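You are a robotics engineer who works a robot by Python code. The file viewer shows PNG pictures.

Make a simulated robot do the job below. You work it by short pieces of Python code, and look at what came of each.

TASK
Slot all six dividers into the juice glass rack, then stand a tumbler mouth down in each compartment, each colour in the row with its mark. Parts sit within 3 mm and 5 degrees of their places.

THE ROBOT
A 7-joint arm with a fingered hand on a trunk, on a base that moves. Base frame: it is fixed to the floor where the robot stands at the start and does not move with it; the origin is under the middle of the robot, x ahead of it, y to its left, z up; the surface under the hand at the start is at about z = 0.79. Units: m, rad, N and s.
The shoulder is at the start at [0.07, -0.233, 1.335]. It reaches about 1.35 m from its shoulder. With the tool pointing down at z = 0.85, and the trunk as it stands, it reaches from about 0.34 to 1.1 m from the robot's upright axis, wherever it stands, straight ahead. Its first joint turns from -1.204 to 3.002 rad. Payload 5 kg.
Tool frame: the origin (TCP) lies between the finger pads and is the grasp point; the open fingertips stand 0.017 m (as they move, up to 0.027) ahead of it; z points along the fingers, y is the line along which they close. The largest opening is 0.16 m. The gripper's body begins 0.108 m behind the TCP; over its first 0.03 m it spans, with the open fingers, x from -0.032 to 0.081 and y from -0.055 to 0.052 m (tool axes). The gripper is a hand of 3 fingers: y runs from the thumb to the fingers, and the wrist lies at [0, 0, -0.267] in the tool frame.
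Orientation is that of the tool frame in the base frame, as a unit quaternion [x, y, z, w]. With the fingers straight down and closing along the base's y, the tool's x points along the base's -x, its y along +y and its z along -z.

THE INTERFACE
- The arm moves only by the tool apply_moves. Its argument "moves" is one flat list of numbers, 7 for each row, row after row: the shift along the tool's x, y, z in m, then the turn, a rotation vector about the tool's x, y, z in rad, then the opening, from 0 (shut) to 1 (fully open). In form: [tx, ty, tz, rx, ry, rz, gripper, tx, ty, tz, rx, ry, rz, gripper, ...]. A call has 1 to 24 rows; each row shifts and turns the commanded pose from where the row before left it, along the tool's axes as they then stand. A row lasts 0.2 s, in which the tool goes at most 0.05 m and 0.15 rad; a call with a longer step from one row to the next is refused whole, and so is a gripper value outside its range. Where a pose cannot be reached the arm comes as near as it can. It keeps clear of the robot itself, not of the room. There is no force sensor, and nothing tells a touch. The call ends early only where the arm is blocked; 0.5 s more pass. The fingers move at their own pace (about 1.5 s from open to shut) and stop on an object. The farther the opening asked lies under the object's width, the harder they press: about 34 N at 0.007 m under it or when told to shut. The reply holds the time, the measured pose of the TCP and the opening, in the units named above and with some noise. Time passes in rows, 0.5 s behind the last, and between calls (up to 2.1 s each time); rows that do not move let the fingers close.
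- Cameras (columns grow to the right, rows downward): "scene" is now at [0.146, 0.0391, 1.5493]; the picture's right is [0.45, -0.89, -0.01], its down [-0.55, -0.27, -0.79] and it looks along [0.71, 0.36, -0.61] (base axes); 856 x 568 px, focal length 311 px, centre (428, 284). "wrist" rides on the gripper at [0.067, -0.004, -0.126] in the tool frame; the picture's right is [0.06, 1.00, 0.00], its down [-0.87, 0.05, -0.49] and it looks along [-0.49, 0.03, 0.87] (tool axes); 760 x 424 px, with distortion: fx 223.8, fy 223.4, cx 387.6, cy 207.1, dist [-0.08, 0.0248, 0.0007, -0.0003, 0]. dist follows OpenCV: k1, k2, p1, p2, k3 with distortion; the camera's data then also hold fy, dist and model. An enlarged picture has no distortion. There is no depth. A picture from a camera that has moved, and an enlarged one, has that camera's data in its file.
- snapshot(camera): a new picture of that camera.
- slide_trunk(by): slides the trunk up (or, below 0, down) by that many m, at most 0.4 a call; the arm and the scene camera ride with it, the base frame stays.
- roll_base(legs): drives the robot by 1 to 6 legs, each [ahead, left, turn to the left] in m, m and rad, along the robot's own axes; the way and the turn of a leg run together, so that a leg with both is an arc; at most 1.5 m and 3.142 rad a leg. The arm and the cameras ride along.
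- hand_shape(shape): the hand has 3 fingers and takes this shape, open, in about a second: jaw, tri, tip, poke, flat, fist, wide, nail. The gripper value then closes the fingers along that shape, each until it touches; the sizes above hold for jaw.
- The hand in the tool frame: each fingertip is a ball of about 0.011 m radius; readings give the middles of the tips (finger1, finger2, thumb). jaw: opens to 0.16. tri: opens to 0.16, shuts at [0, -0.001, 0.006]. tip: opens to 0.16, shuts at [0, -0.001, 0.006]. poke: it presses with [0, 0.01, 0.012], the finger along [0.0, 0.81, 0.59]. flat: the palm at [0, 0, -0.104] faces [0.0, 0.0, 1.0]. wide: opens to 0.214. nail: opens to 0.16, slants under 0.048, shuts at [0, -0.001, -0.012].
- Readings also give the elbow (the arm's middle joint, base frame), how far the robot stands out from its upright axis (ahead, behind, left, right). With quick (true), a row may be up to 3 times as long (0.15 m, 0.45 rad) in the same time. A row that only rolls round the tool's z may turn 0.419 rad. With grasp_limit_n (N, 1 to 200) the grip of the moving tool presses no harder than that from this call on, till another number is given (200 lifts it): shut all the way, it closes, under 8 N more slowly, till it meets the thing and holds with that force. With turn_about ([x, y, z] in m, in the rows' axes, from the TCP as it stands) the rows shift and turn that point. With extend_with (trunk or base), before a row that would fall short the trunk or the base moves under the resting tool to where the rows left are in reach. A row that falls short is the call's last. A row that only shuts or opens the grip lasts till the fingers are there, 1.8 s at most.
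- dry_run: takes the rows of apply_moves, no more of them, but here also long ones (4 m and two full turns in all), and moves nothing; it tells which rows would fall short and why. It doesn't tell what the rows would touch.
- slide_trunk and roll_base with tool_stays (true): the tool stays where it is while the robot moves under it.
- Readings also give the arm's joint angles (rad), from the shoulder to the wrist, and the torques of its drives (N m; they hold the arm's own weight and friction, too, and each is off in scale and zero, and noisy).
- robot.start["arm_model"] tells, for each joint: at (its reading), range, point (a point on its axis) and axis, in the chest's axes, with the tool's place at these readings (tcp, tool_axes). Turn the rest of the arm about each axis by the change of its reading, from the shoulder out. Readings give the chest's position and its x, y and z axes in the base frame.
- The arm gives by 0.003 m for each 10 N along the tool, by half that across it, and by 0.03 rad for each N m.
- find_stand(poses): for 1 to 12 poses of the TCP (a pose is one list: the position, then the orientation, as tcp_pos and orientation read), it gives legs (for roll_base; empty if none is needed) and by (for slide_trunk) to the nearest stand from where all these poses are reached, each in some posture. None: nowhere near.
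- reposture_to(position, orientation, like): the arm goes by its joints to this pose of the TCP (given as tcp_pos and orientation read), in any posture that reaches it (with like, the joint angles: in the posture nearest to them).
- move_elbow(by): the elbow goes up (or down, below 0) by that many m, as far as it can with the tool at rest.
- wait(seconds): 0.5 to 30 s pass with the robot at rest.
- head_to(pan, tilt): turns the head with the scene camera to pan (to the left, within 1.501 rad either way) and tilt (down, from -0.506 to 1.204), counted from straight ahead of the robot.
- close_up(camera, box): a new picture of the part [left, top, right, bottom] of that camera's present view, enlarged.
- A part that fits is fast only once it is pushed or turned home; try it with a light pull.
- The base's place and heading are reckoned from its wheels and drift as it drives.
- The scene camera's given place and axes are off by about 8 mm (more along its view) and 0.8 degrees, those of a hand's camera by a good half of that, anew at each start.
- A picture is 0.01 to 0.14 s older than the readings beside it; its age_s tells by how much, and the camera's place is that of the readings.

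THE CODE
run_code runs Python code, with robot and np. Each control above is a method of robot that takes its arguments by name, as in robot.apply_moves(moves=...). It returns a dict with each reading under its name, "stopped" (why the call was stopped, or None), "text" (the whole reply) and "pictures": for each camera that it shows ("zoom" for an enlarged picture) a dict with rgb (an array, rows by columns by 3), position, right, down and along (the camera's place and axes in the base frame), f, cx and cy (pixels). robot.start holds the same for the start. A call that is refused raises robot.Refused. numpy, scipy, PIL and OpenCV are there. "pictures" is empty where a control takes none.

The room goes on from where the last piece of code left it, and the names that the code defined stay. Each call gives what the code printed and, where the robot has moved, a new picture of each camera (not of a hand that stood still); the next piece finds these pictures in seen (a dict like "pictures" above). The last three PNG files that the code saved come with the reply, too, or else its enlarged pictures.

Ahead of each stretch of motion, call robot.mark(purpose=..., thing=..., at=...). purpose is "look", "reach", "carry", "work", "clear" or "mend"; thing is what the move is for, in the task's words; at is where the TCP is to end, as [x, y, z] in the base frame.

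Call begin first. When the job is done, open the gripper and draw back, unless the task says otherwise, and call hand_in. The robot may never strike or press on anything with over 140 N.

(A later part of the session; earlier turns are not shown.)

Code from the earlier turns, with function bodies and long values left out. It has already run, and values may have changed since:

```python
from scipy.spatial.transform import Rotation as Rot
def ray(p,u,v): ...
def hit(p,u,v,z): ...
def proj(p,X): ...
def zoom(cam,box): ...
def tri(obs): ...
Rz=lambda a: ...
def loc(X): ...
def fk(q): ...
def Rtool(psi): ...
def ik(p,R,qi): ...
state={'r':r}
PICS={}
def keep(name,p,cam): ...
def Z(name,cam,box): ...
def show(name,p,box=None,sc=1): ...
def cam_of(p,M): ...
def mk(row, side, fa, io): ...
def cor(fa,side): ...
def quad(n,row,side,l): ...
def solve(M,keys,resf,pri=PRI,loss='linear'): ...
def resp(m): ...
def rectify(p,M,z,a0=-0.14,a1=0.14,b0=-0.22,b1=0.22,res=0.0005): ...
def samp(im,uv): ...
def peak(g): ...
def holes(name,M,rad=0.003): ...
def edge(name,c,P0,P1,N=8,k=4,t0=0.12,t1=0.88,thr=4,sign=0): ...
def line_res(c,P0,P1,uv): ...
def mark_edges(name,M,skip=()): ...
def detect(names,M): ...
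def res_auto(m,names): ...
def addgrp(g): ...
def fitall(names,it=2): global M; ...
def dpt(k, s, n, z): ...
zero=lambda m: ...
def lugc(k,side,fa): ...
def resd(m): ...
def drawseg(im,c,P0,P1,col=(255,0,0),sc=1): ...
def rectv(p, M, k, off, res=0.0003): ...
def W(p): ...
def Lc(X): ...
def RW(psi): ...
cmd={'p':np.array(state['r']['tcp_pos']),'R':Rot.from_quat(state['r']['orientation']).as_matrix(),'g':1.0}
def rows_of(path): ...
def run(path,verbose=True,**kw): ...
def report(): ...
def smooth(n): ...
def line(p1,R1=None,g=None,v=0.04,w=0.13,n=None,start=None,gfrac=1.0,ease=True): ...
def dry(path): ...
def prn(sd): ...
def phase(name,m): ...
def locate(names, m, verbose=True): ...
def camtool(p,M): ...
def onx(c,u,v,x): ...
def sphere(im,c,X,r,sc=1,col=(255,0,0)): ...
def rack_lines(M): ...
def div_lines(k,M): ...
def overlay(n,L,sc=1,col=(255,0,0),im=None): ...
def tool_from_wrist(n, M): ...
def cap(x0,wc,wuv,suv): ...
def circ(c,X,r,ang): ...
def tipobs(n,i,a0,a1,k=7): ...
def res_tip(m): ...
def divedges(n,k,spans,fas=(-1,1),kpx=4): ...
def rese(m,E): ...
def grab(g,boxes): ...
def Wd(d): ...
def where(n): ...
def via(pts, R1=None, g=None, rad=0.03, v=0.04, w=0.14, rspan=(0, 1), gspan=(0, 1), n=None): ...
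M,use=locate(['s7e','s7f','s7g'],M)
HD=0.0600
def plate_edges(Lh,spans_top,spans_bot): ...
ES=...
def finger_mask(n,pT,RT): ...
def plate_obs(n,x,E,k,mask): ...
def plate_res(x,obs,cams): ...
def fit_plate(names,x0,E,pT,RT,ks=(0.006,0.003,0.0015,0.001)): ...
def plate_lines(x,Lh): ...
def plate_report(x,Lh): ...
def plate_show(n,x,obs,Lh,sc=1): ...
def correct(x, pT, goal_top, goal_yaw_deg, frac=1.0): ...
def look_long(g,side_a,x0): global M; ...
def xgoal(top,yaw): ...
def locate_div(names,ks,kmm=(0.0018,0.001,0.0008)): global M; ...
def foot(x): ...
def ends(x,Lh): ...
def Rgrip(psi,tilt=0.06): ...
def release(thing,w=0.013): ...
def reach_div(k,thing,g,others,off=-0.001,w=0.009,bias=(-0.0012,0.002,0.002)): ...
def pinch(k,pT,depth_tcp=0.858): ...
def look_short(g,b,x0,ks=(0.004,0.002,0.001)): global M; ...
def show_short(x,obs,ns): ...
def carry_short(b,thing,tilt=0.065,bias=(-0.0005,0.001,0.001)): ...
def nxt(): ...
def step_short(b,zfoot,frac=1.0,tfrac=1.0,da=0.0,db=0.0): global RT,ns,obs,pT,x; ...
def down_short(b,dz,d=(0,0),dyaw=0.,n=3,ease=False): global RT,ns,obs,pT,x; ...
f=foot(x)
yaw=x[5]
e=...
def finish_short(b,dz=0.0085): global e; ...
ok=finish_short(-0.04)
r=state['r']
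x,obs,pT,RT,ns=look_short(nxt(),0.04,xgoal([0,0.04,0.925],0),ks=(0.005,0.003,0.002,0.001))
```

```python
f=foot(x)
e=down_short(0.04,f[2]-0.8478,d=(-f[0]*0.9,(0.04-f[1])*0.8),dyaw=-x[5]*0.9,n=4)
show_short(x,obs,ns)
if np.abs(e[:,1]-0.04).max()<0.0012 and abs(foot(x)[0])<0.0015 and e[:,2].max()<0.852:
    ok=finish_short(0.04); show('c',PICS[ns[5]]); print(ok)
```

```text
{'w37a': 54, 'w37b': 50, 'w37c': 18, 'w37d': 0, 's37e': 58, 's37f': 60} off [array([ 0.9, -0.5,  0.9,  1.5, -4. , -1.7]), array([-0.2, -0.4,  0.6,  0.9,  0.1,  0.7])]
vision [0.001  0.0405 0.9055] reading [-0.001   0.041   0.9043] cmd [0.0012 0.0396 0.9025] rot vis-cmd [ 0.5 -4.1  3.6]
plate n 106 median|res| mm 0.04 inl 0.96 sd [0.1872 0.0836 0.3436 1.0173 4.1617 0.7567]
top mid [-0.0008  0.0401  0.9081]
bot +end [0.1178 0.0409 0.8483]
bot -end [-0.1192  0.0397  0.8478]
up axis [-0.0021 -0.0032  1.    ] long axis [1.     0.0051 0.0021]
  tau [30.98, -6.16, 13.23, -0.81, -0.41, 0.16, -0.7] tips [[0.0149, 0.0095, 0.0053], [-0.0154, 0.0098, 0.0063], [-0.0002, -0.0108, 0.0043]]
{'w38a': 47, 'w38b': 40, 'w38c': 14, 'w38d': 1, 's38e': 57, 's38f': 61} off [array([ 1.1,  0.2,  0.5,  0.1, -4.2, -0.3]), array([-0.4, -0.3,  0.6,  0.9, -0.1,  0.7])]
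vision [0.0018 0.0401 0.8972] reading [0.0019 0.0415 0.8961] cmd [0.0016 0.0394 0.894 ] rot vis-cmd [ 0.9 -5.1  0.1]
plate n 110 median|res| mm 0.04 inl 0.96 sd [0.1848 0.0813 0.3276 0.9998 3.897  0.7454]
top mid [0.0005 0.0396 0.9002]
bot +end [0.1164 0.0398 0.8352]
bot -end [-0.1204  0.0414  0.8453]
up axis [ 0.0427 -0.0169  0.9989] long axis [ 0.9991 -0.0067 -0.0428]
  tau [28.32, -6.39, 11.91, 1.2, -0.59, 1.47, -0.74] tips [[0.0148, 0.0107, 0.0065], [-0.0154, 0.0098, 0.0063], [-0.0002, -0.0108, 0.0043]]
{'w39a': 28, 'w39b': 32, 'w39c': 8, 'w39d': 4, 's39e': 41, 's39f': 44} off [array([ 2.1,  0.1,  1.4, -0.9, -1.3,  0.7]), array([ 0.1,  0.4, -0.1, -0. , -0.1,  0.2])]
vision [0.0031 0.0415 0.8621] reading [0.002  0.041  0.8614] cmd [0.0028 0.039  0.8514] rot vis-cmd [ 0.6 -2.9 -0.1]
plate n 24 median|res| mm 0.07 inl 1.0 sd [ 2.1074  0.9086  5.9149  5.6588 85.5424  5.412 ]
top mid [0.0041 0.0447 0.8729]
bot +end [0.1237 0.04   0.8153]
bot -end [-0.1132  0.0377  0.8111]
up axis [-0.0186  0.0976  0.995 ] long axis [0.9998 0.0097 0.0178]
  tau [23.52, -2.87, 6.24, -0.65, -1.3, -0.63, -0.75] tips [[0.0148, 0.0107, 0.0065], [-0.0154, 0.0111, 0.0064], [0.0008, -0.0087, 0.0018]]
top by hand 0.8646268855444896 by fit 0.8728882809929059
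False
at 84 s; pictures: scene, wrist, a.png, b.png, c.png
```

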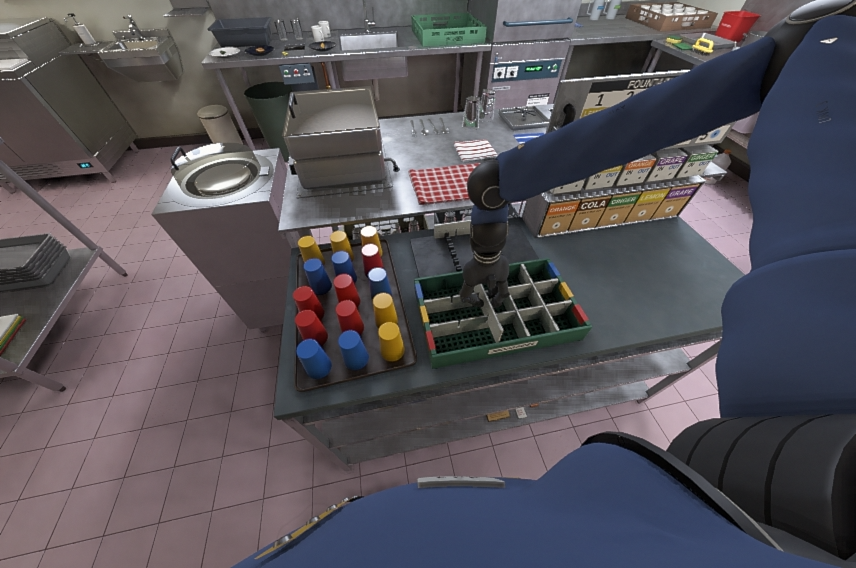

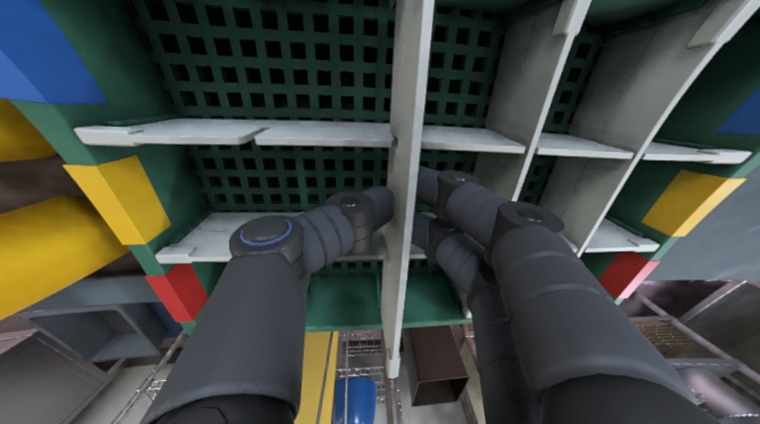

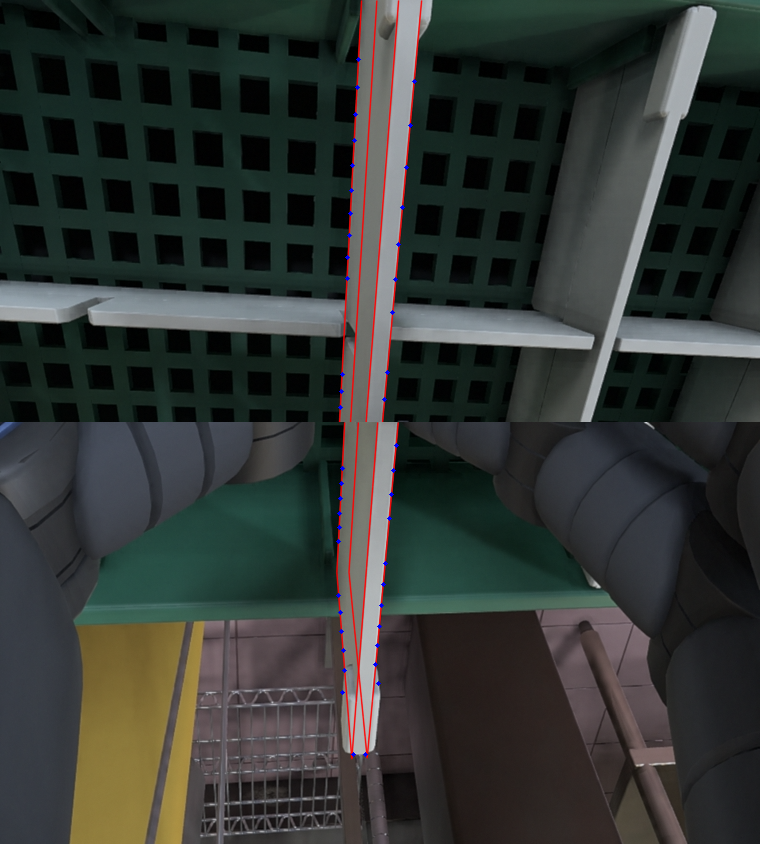

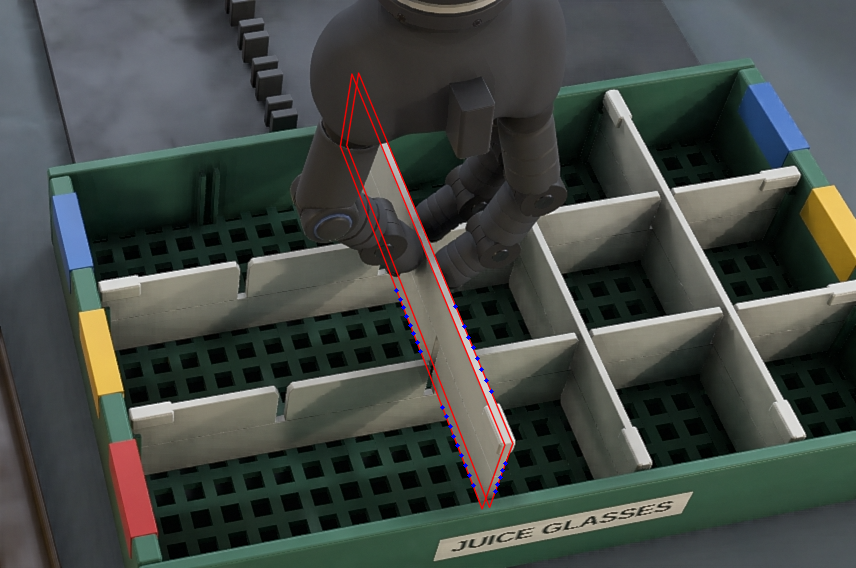

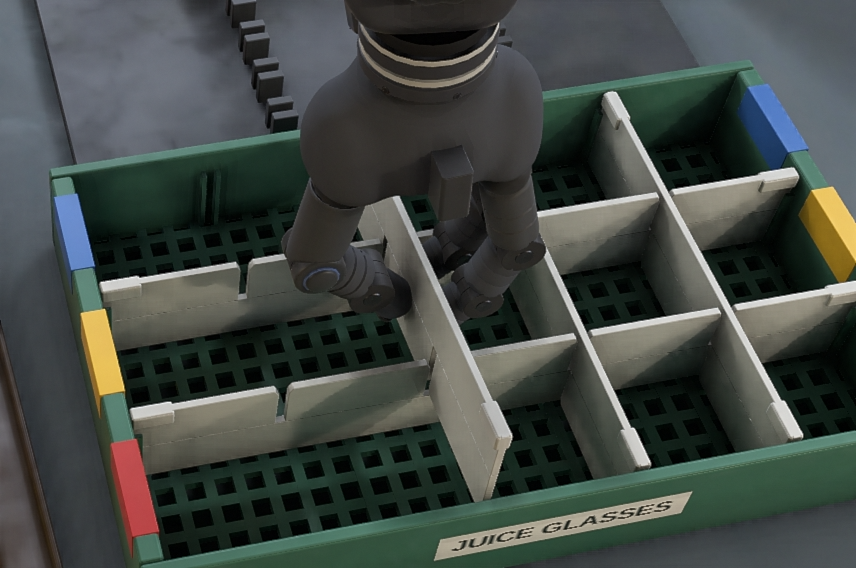

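```python
x0=np.r_[0.001,0.039,0.897,0,0.06,0]
x,obs=fit_plate([ns[0],ns[3],ns[4],ns[5]],x0,ES,pT,RT,ks=(0.006,0.004,0.002,0.001)); plate_report(x,0.1185); show_short(x,obs,ns)
print(state['r']['text'])
```

```text
plate n 91 median|res| mm 0.03 inl 1.0 sd [0.1764 0.1139 0.4045 1.1469 4.2245 0.9752]
top mid [0.0034 0.0385 0.8934]
bot +end [0.1154 0.0407 0.822 ]
bot -end [-0.1205  0.0414  0.8455]
up axis [ 0.0989 -0.043   0.9942] long axis [ 0.9951 -0.0029 -0.0991]
time: 83.5
tcp_pos: [0.7025, 0.1709, 0.8614]
orientation: [0.986, 0.161, 0.01, 0.047]
gripper_width: 0.0049
shape: jaw
fingertips: [[0.0148, 0.0107, 0.0065], [-0.0154, 0.0111, 0.0064], [0.0008, -0.0087, 0.0018]]
joint angles: [1.834, 0.75, -2.222, 2.183, -1.171, -0.126, -1.782]
joint torques: [23.52, -2.87, 6.24, -0.65, -1.3, -0.63, -0.75]
elbow: [0.7186, -0.1616, 1.4278]
joints allow a turn about the tool's z of: [4.712, -1.222]
trunk travel left (down, up): [-0.725, 0.215]
robot x, y, heading: [0.06, 0.2382, 0.325]
stands out: [0.675, 0.28, 0.28, 0.695]
chest position: [0.0651, 0.2347, 1.3369]
chest axes: [[0.9465, 0.3227, -0.0026], [-0.3227, 0.9465, 0.0031], [0.0035, -0.0021, 1.0]]
head pan, tilt: [-0.202, 0.88]
at 84 s; pictures: a.png, b.png
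```

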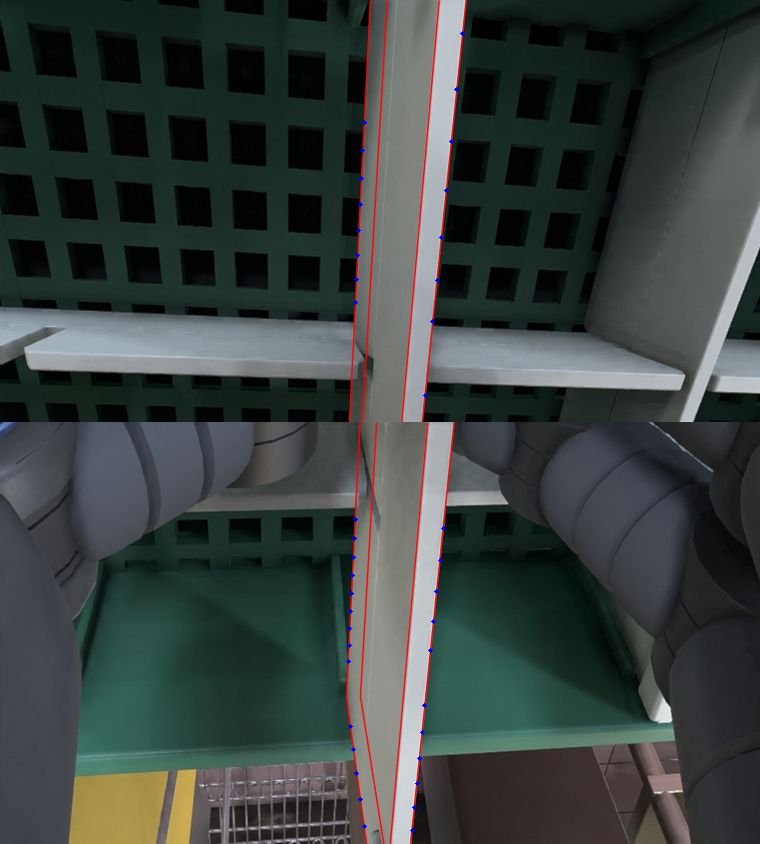

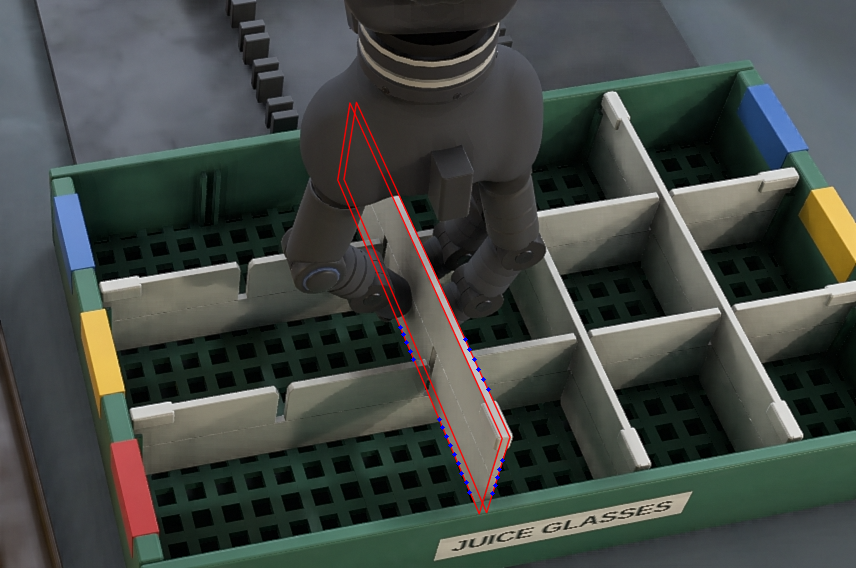

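```python
robot.mark(purpose='mend',thing='third short divider (near foot caught on a guide rib)',at=[float(v) for v in W([0,0.04,0.877])])
Q=Rz(M['th']); dR=Rot.from_rotvec([-0.02,-0.099,0.0]).as_matrix(); f=foot(x)
pnew=np.array([0,0.0402,0.8485])+dR@(pT-f)
p1=W(pnew-np.array([0,0.0012,0.0015])); R1=Q@dR@Q.T@cmd['R']
path=line(cmd['p']+Wd([0,0.001,0.008]),n=1); path+=line(p1,R1,start=path[-1],n=4)
r=run(path)
x,obs,pT,RT,ns=look_short(nxt(),0.04,xgoal([0,0.04,0.9085],0),ks=(0.006,0.004,0.002,0.001)); show_short(x,obs,ns)
```

```text
t 84.9 tcp(rack) [0.0041 0.0412 0.8791] meas-cmd mm [1.2 1.2 3.4] rot mrad [ 1.8  3.8 -1.7] w 0.0028 
  tips [[0.0148, 0.0107, 0.0065], [-0.0154, 0.0111, 0.0064], [-0.0001, -0.0101, 0.0024]] 
  q [1.878, 0.747, -2.236, 2.258, -1.18, -0.216, -1.707] tau [30.49, -5.08, 13.52, 0.62, -0.5, -0.12, -0.75] chest [0.0681, 0.2338, 1.3327]
{'w40a': 37, 'w40b': 40, 'w40c': 11, 'w40d': 6, 's40e': 46, 's40f': 53} off [array([ 3. ,  0.2,  1.4,  1.6, -0.4,  0.6]), array([-0. ,  0.3,  0.2,  0.2, -0. ,  0.3])]
vision [0.0032 0.0412 0.8786] reading [0.0041 0.0412 0.8791] cmd [0.0028 0.0401 0.8757] rot vis-cmd [3.4 3.1 0.4]
plate n 99 median|res| mm 0.05 inl 1.0 sd [0.1985 0.123  0.4155 1.2015 4.5094 0.9704]
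top mid [0.0011 0.0388 0.9071]
bot +end [0.1187 0.0399 0.8455]
bot -end [-0.1182  0.0408  0.8487]
up axis [ 0.0134 -0.0249  0.9996] long axis [ 0.9999 -0.0038 -0.0135]
at 85 s; pictures: scene, wrist, a.png, b.png
```

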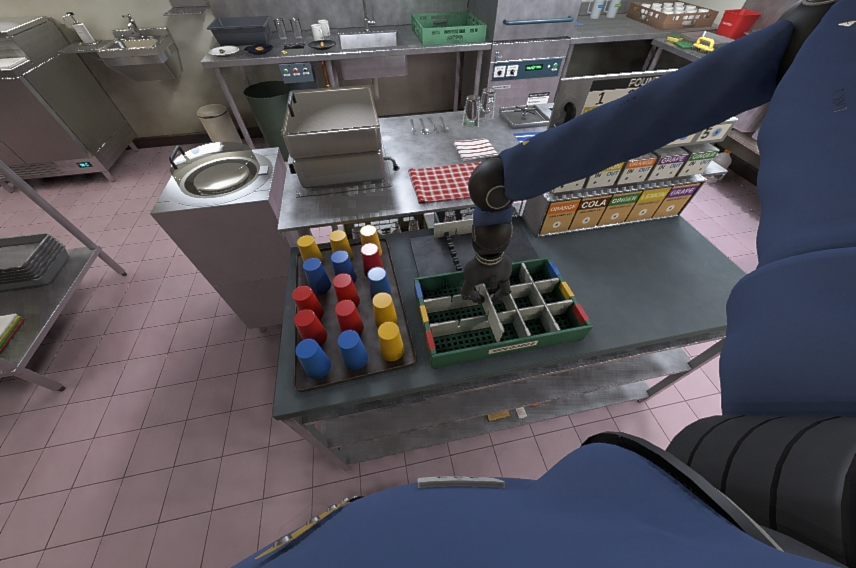

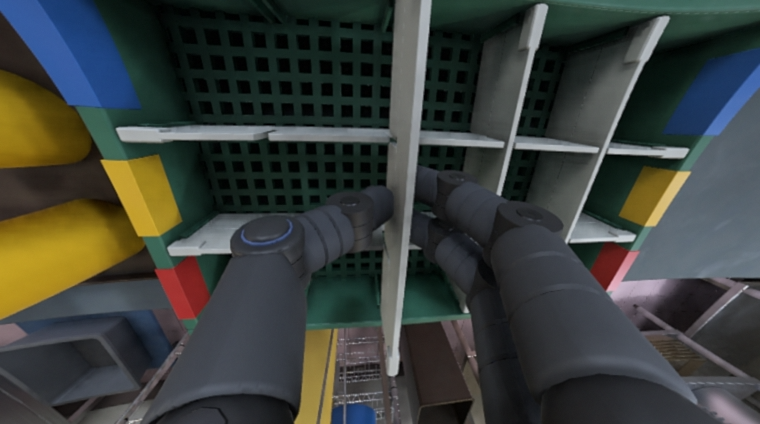

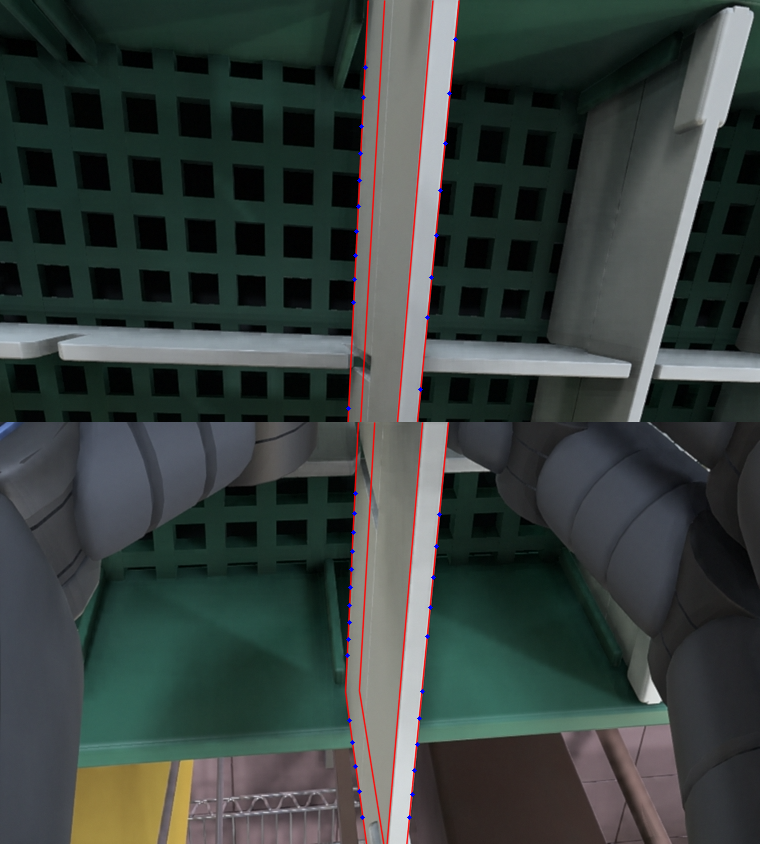

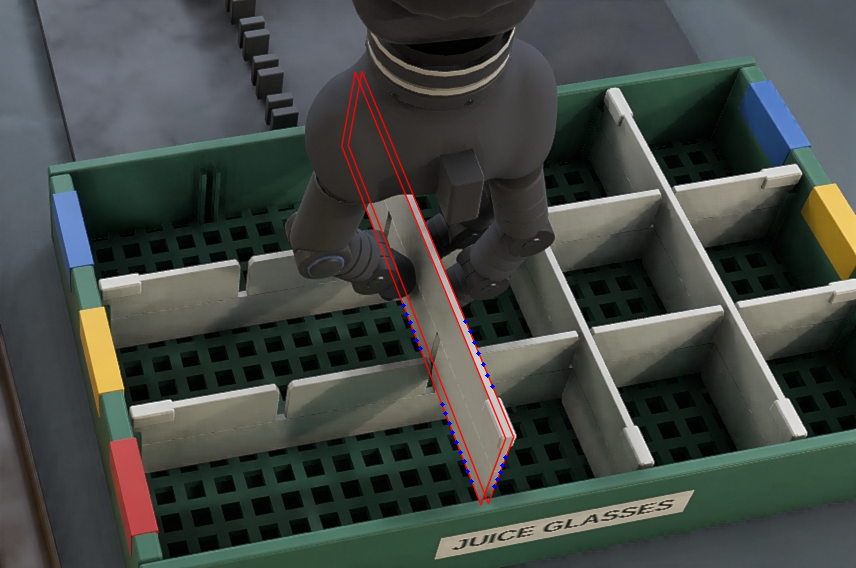

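```python
f=foot(x); dR=Rot.from_rotvec(-x[3:]*[0.9,0.85,0.8]).as_matrix()
pnew=np.array([0.0,0.0398,0.8472])+dR@(pT-f)
r=run(line(cmd['p']+Q@(pnew-pT),Q@dR@Q.T@cmd['R'],n=2,ease=False))
x,obs,pT,RT,ns=look_short(nxt(),0.04,xgoal([0,0.04,0.9075],0),ks=(0.005,0.003,0.002,0.001)); show_short(x,obs,ns)
```

```text
t 85.6 tcp(rack) [0.0002 0.0413 0.8766] meas-cmd mm [-2.   1.   0.8] rot mrad [-3.  -0.4 -2.9] w 0.0028 
  tips [[0.0148, 0.0107, 0.0065], [-0.0154, 0.0111, 0.0064], [-0.0001, -0.0101, 0.0024]] 
  q [1.874, 0.724, -2.239, 2.264, -1.199, -0.234, -1.677] tau [30.0, -5.96, 12.76, 0.5, -0.62, -0.03, -0.78] chest [0.068, 0.2339, 1.3327]
{'w41a': 36, 'w41b': 43, 'w41c': 7, 'w41d': 6, 's41e': 48, 's41f': 49} off [array([ 2.5,  0.4,  0.7,  0.9, -0.9,  0.3]), array([ 0. ,  0. ,  0.1,  0.3, -0. ,  0.5])]
vision [0.0019 0.0415 0.8778] reading [0.0002 0.0413 0.8766] cmd [0.0022 0.0402 0.8758] rot vis-cmd [-0.4  3.4 -2.3]
plate n 99 median|res| mm 0.04 inl 1.0 sd [0.2083 0.1408 0.4562 1.1879 4.7371 1.0425]
top mid [-0.0005  0.0399  0.9065]
bot +end [0.1178 0.0394 0.8461]
bot -end [-0.1192  0.0402  0.8469]
up axis [0.0036 0.0017 1.    ] long axis [ 1.     -0.0035 -0.0036]
at 86 s; pictures: scene, wrist, a.png, b.png
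```

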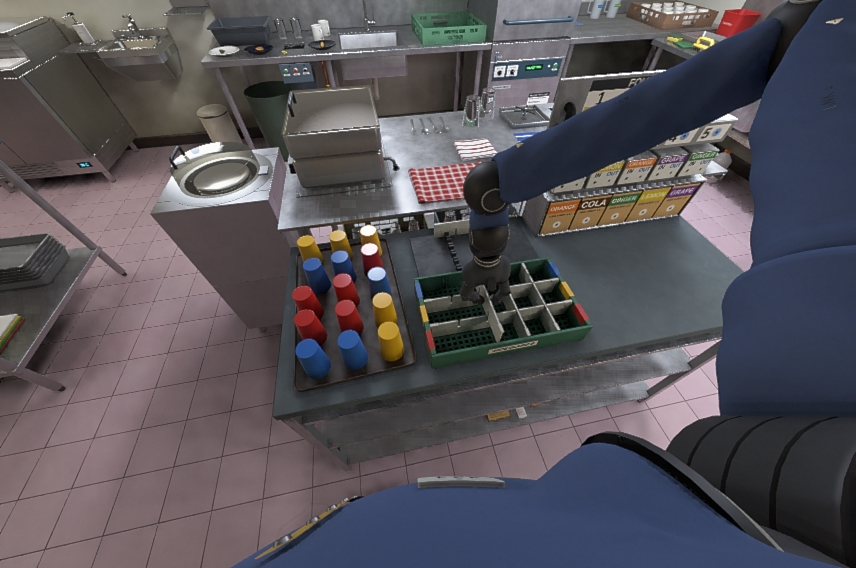

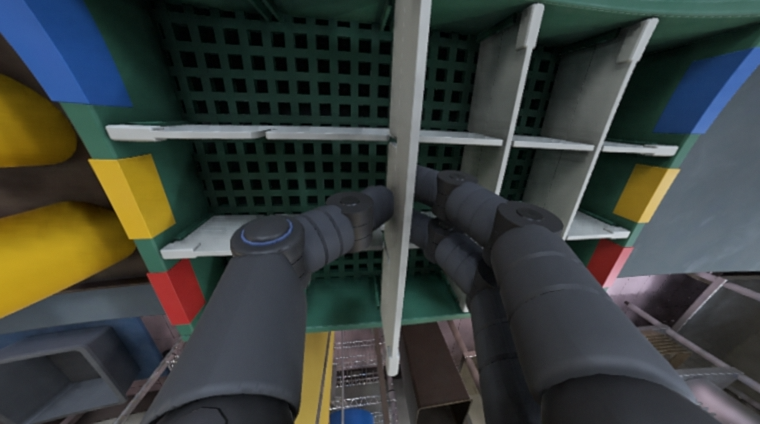

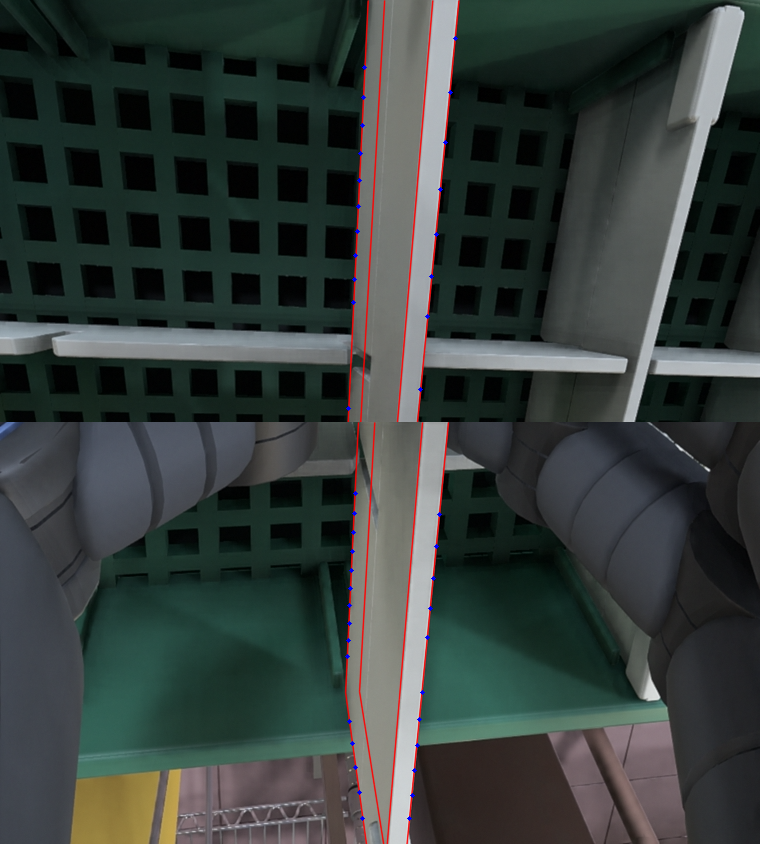

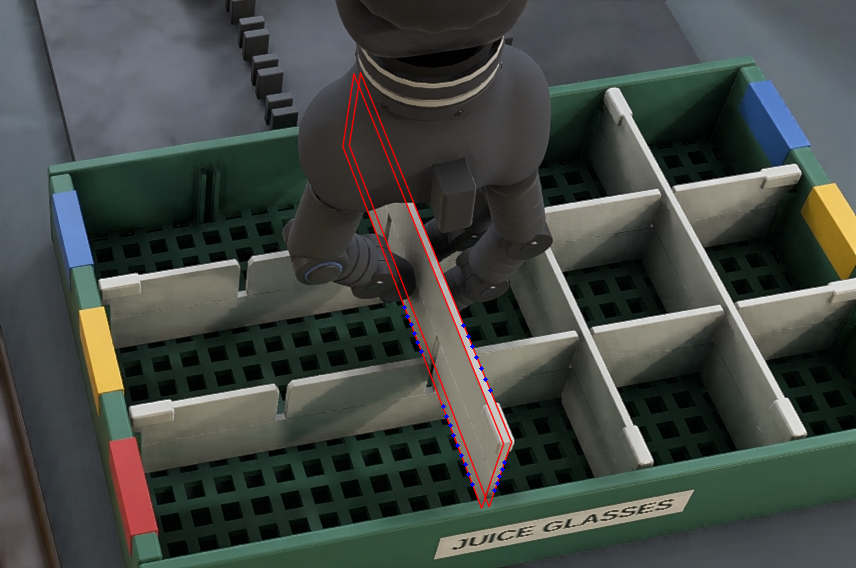

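```python
robot.mark(purpose='carry',thing='third short divider',at=[float(v) for v in W([0.002,0.041,0.83])])
def finish_short(b,dz=0.007,d0=None):
    global e
    f=foot(x); rel=x[2]-pT[2]; pitch0=x[4]
    e=down_short(b,dz,d=d0 if d0 is not None else (-f[0]*0.5,(b-f[1])*0.7))
    if e[:,2].max()>0.8435 or abs(x[4]-pitch0)>0.012 or abs(x[2]-pT[2]-rel)>0.0012: print('NOT ENTERED'); return False
    f=foot(x); pitch0=x[4]; e=down_short(b,f[2]-0.822,d=(-f[0]*0.6,(b-f[1])*0.6),n=3)
    if pT[2]+rel-HD>0.826 or abs(x[4]-pitch0)>0.025: print('CAUGHT AT CROSSING'); return False
    e=down_short(b,pT[2]+rel-0.8591+0.002,n=4,ease=True)
    print('top by hand',pT[2]+rel,'by fit',x[2])
    return abs(pT[2]+rel-0.8591)<0.0015
ok=finish_short(0.04,0.007,d0=(0.0003,0.0001)); print(ok); show('a',PICS[ns[5]]); show('b',np.vstack([PICS[ns[0]]['rgb'],PICS[ns[3]]['rgb']]))
```

```text
{'w42a': 31, 'w42b': 35, 'w42c': 8, 'w42d': 8, 's42e': 47, 's42f': 49} off [array([2.4, 0. , 1. , 0.2, 0.6, 1.2]), array([0.1, 0.4, 0.1, 0.2, 0. , 0.3])]
vision [0.0025 0.041  0.8722] reading [0.0013 0.0406 0.8713] cmd [0.0025 0.0403 0.8688] rot vis-cmd [-1.9  1.8 -2.9]
plate n 97 median|res| mm 0.03 inl 0.99 sd [0.2199 0.1438 0.4632 1.1599 4.7247 1.0576]
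top mid [-0.0012  0.0394  0.901 ]
bot +end [0.119  0.039  0.8447]
bot -end [-0.1179  0.0395  0.8375]
up axis [-0.0304  0.0026  0.9995] long axis [ 0.9995 -0.0021  0.0304]
  tau [31.04, -5.96, 12.8, -0.22, -0.38, -0.53, -0.68] tips [[0.0148, 0.0107, 0.0065], [-0.0154, 0.0111, 0.0064], [-0.0001, -0.0101, 0.0024]]
NOT ENTERED
False
at 87 s; pictures: scene, wrist, a.png, b.png
```

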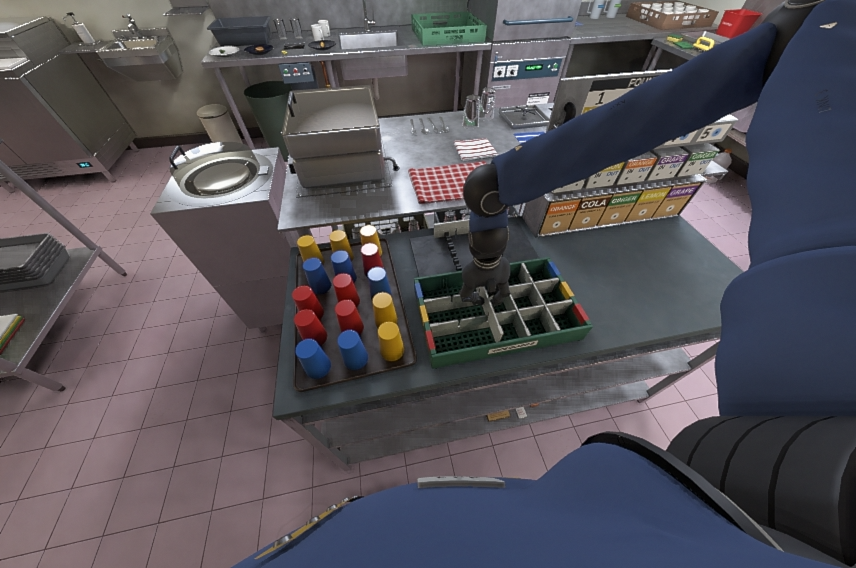

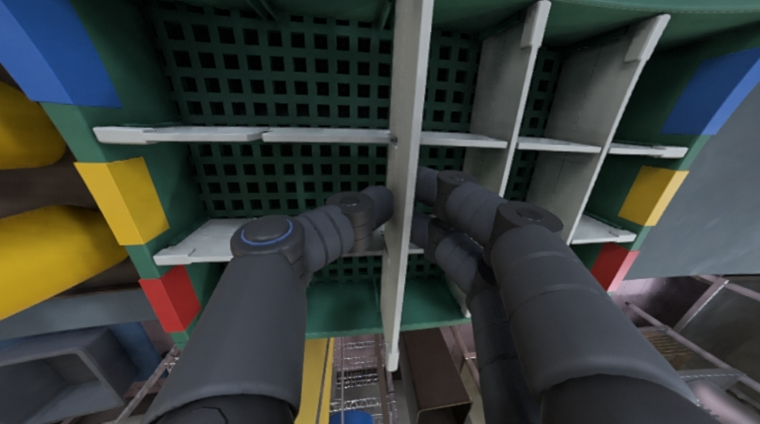

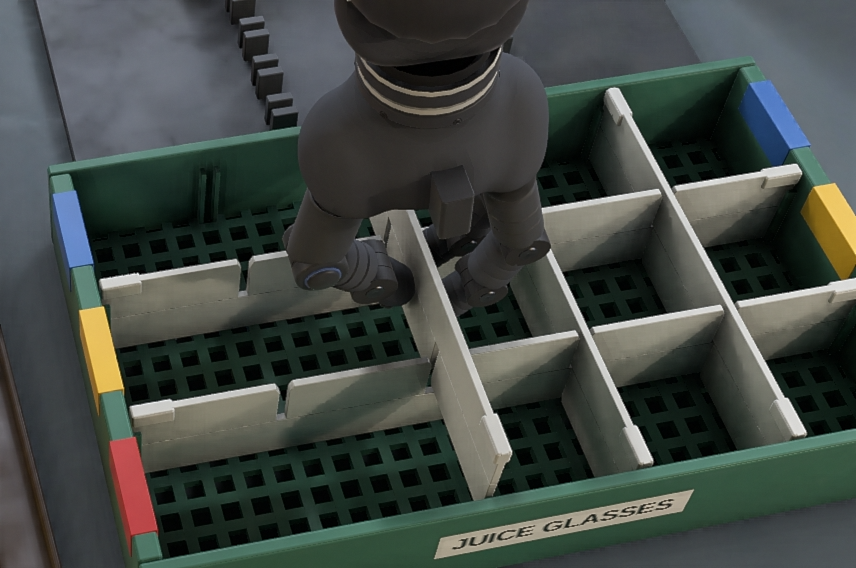

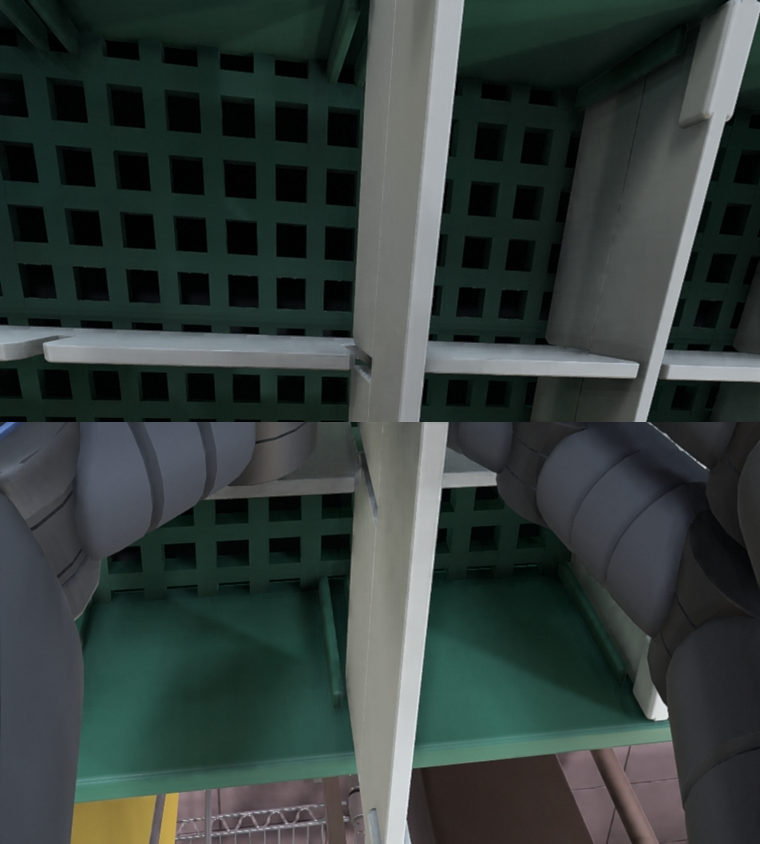

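```python
robot.mark(purpose='mend',thing='third short divider (far foot on a guide rib)',at=[float(v) for v in cmd['p']+[0,0,0.0015]])
r=run([(cmd['p']+Wd([0,0.0003,0.0022]),cmd['R'],0.),(cmd['p']+Wd([0,0.0008,0.0022]),Rz(0.003)@cmd['R'],0.)])
x,obs,pT,RT,ns=look_short(nxt(),0.04,np.r_[x[:3]+[0,0.0007,0.001],x[3:]],ks=(0.003,0.002,0.001)); show_short(x,obs,ns)
```

```text
t 87.3 tcp(rack) [0.0032 0.0415 0.8725] meas-cmd mm [0.7 0.4 1.5] rot mrad [-2.9  2.1 -0.2] w 0.0028 
  tips [[0.0148, 0.0107, 0.0065], [-0.0154, 0.0111, 0.0064], [-0.0001, -0.0101, 0.0024]] 
  q [1.868, 0.726, -2.239, 2.262, -1.196, -0.244, -1.688] tau [30.72, -5.52, 13.5, 0.2, -0.35, -0.28, -0.72] chest [0.0679, 0.2337, 1.3327]
{'w43a': 32, 'w43b': 37, 'w43c': 8, 'w43d': 8, 's43e': 47, 's43f': 47} off [array([ 1.8,  0.2,  0.6, -0.5,  1.1,  0.3]), array([ 0.1,  0.4, -0. ,  0. , -0.1,  0.2])]
vision [0.0027 0.0413 0.8739] reading [0.0032 0.0415 0.8725] cmd [0.0025 0.0411 0.871 ] rot vis-cmd [-1.4  0.8  0.3]
plate n 96 median|res| mm 0.02 inl 0.99 sd [0.2195 0.1439 0.4641 1.1403 4.7771 1.0683]
top mid [-0.0005  0.04    0.903 ]
bot +end [0.1189 0.0391 0.845 ]
bot -end [-0.118   0.0396  0.841 ]
up axis [-0.0168  0.0099  0.9998] long axis [ 0.9999 -0.0019  0.0168]
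at 87 s; pictures: scene, wrist, a.png, b.png
```

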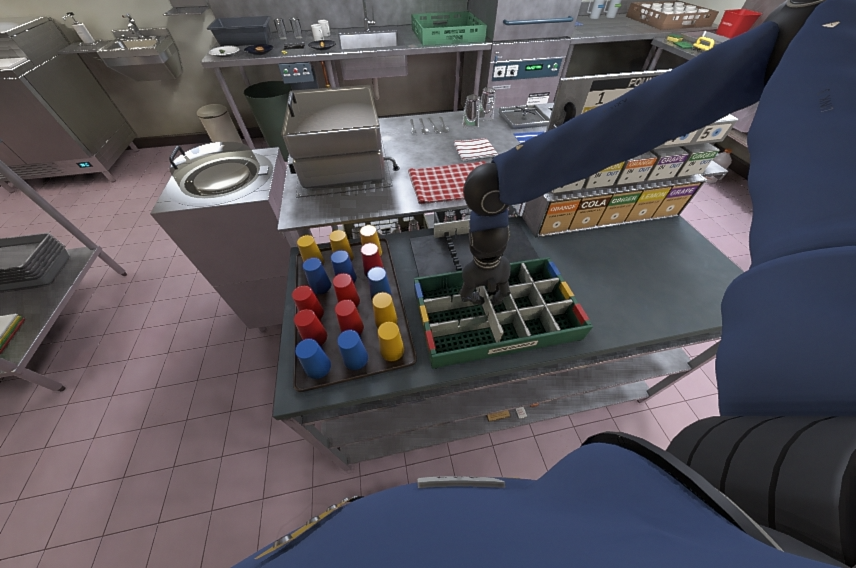

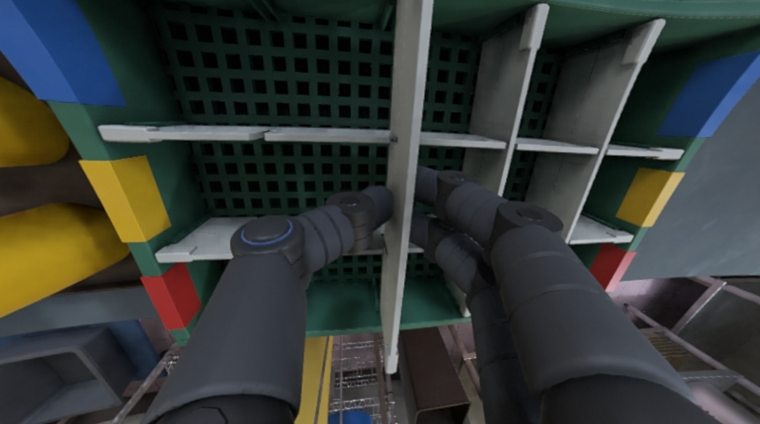

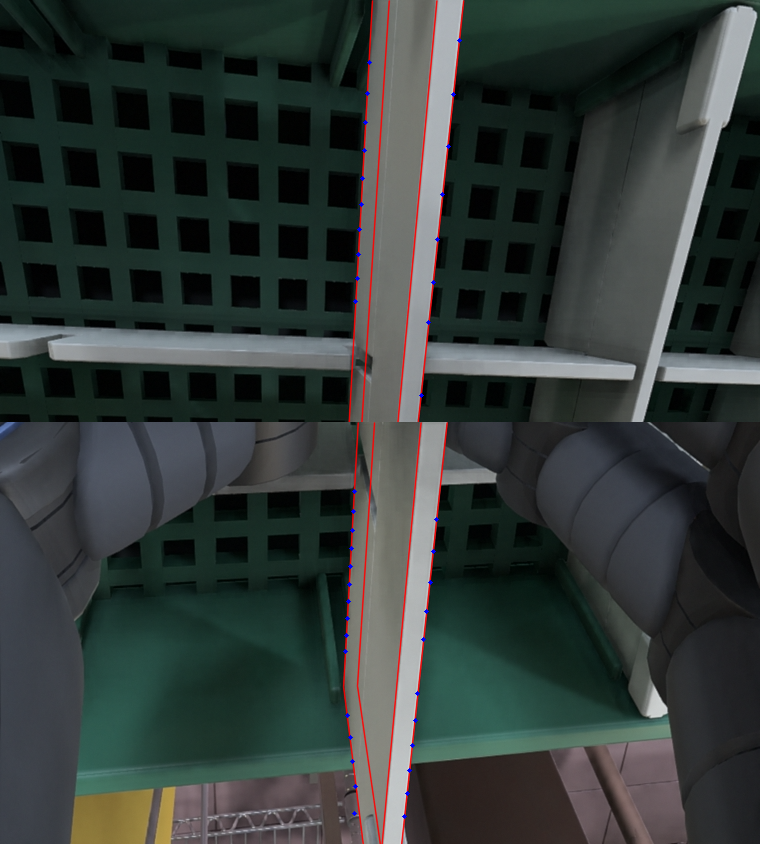

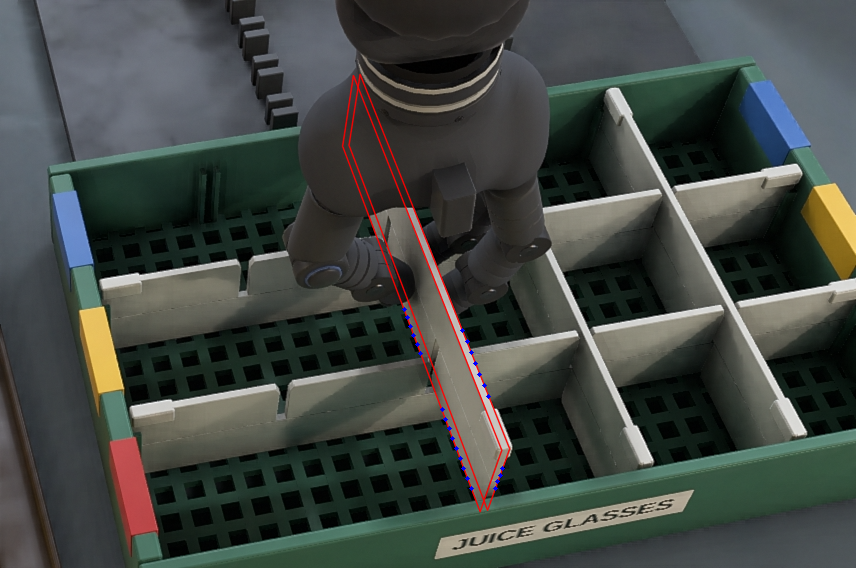

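```python
dR=Rot.from_rotvec([0,-0.014,0]).as_matrix(); f=foot(x)
pnew=f+[-0.0002,0.0001,0.0022]+dR@(pT-f)
r=run(line(cmd['p']+Q@(pnew-pT),Q@dR@Q.T@cmd['R'],n=2,ease=False))
x,obs,pT,RT,ns=look_short(nxt(),0.04,np.r_[x[:3]+[0,0,0.002],x[3:]],ks=(0.003,0.002,0.001)); show_short(x,obs,ns)
```

```text
t 87.8 tcp(rack) [0.0017 0.042  0.874 ] meas-cmd mm [-0.2  0.8  0.7] rot mrad [-5.   4.2  0.8] w 0.0028 
  tips [[0.0148, 0.0107, 0.0065], [-0.0154, 0.0111, 0.0064], [-0.0001, -0.0101, 0.0024]] 
  q [1.868, 0.723, -2.239, 2.267, -1.197, -0.255, -1.679] tau [30.63, -5.25, 13.19, 0.82, -0.62, -0.11, -0.75] chest [0.0679, 0.2338, 1.3327]
{'w44a': 41, 'w44b': 44, 'w44c': 10, 'w44d': 6, 's44e': 47, 's44f': 48} off [array([ 3. ,  1. ,  0.3,  0.6, -0.2, -0.4]), array([ 0.1,  0.5, -0.1, -0. , -0.1,  0.2])]
vision [0.0025 0.0424 0.8748] reading [0.0017 0.042  0.874 ] cmd [0.0019 0.0412 0.8733] rot vis-cmd [-1.4  5.9  1.5]
plate n 96 median|res| mm 0.06 inl 1.0 sd [0.2262 0.1487 0.4713 1.2598 5.0019 1.112 ]
top mid [-0.0001  0.0408  0.9032]
bot +end [0.1192 0.0413 0.8449]
bot -end [-0.1177  0.0399  0.8415]
up axis [-0.0147  0.0036  0.9999] long axis [0.9999 0.0058 0.0147]
at 88 s; pictures: scene, wrist, a.png, b.png
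```

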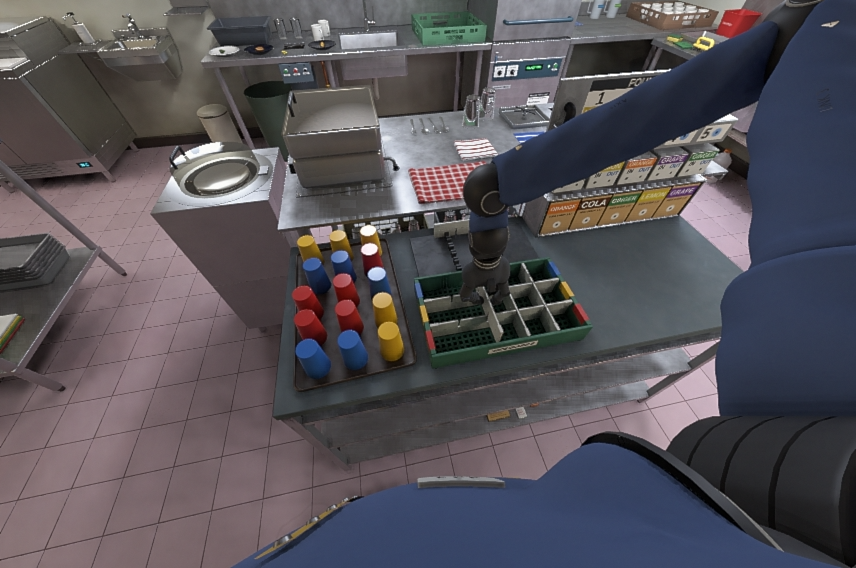

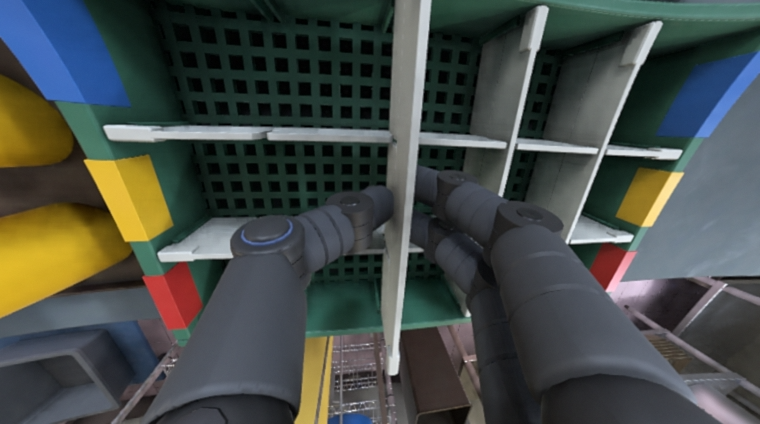

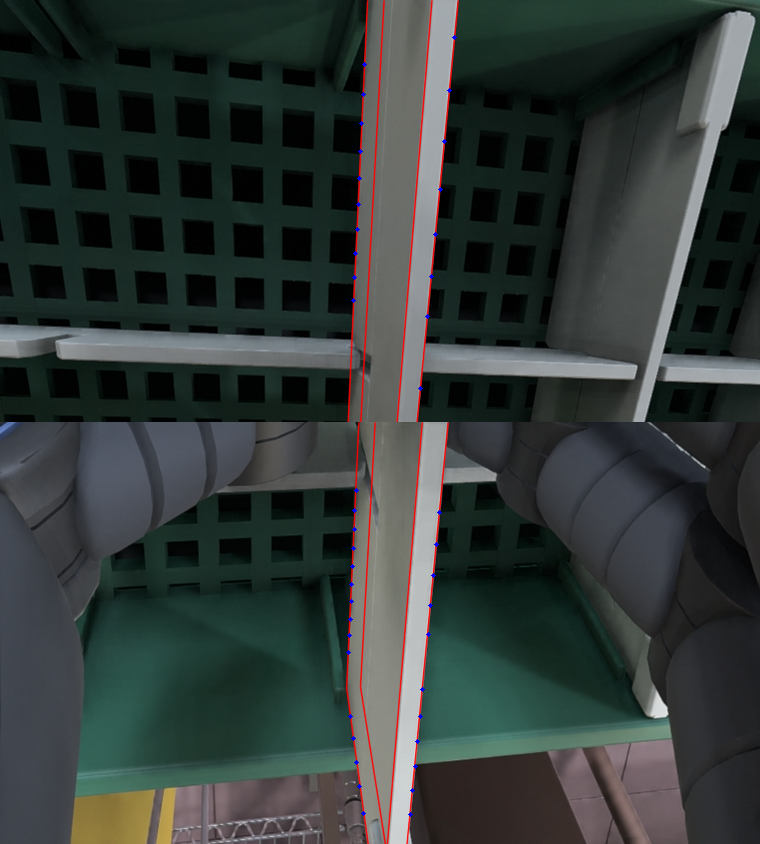

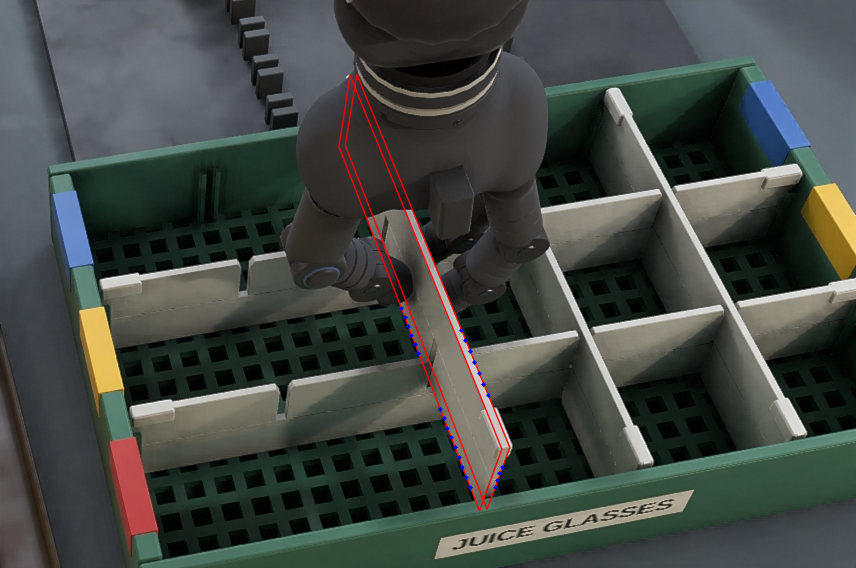

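```python
r=run([(cmd['p']+Wd([-0.0002,-0.0005,0.0003]),Rz(-0.0035)@cmd['R'],0.)])
x,obs,pT,RT,ns=look_short(nxt(),0.04,x,ks=(0.003,0.002,0.001)); e=ends(x,0.1185)
if abs(e[0,1]-0.0402)<0.0005:
    robot.mark(purpose='carry',thing='third short divider',at=[float(v) for v in W([0.002,0.041,0.83])])
    e=down_short(0.04,0.006,d=(-0.0003,(0.0403-e[0,1])*0.5))
show_short(x,obs,ns)
```

```text
t 88.3 tcp(rack) [0.0011 0.0413 0.8754] meas-cmd mm [-0.6  0.5  1.8] rot mrad [-2.1 -2.4  5. ] w 0.0028 
  tips [[0.0148, 0.0107, 0.0065], [-0.0154, 0.0111, 0.0064], [-0.0001, -0.0101, 0.0024]] 
  q [1.869, 0.726, -2.241, 2.274, -1.199, -0.264, -1.674] tau [30.4, -5.46, 12.92, 0.32, -0.59, -0.3, -0.69] chest [0.068, 0.2337, 1.3327]
{'w45a': 43, 'w45b': 46, 'w45c': 9, 'w45d': 7, 's45e': 48, 's45f': 50} off [array([ 2. , -0.2,  0.8, -1.2,  1.6,  0.1]), array([0.2, 0.3, 0.1, 0.2, 0.1, 0.3])]
vision [0.0014 0.0417 0.8753] reading [0.0011 0.0413 0.8754] cmd [0.0017 0.0407 0.8736] rot vis-cmd [-2.6 -0.3  5.5]
plate n 97 median|res| mm 0.02 inl 1.0 sd [0.2072 0.1386 0.4516 1.1328 4.6714 1.0384]
top mid [-0.0019  0.0401  0.9043]
bot +end [0.1177 0.0402 0.8465]
bot -end [-0.1192  0.0395  0.842 ]
up axis [-0.0189  0.0036  0.9998] long axis [0.9998 0.0028 0.0189]
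{'w46a': 40, 'w46b': 39, 'w46c': 7, 'w46d': 9, 's46e': 45, 's46f': 51} off [array([ 2.8, -0.9,  0.1,  0.5, -0. ,  0.9]), array([0.2, 0.4, 0.1, 0.1, 0.1, 0.3])]
vision [0.0021 0.0406 0.8703] reading [0.0007 0.0413 0.87  ] cmd [0.0014 0.0408 0.8676] rot vis-cmd [-2.1 -1.   4.4]
plate n 93 median|res| mm 0.03 inl 0.99 sd [0.2267 0.1495 0.4778 1.19   4.8423 1.0807]
top mid [-0.002   0.039   0.8989]
bot +end [0.1193 0.0384 0.8446]
bot -end [-0.1175  0.0395  0.8334]
up axis [-0.0476  0.0008  0.9989] long axis [ 0.9989 -0.0044  0.0476]
  tau [30.83, -4.96, 12.56, 0.8, -0.48, -0.29, -0.72] tips [[0.0148, 0.0107, 0.0065], [-0.0154, 0.0111, 0.0064], [-0.0001, -0.0101, 0.0024]]
at 89 s; pictures: scene, wrist, a.png, b.png
```

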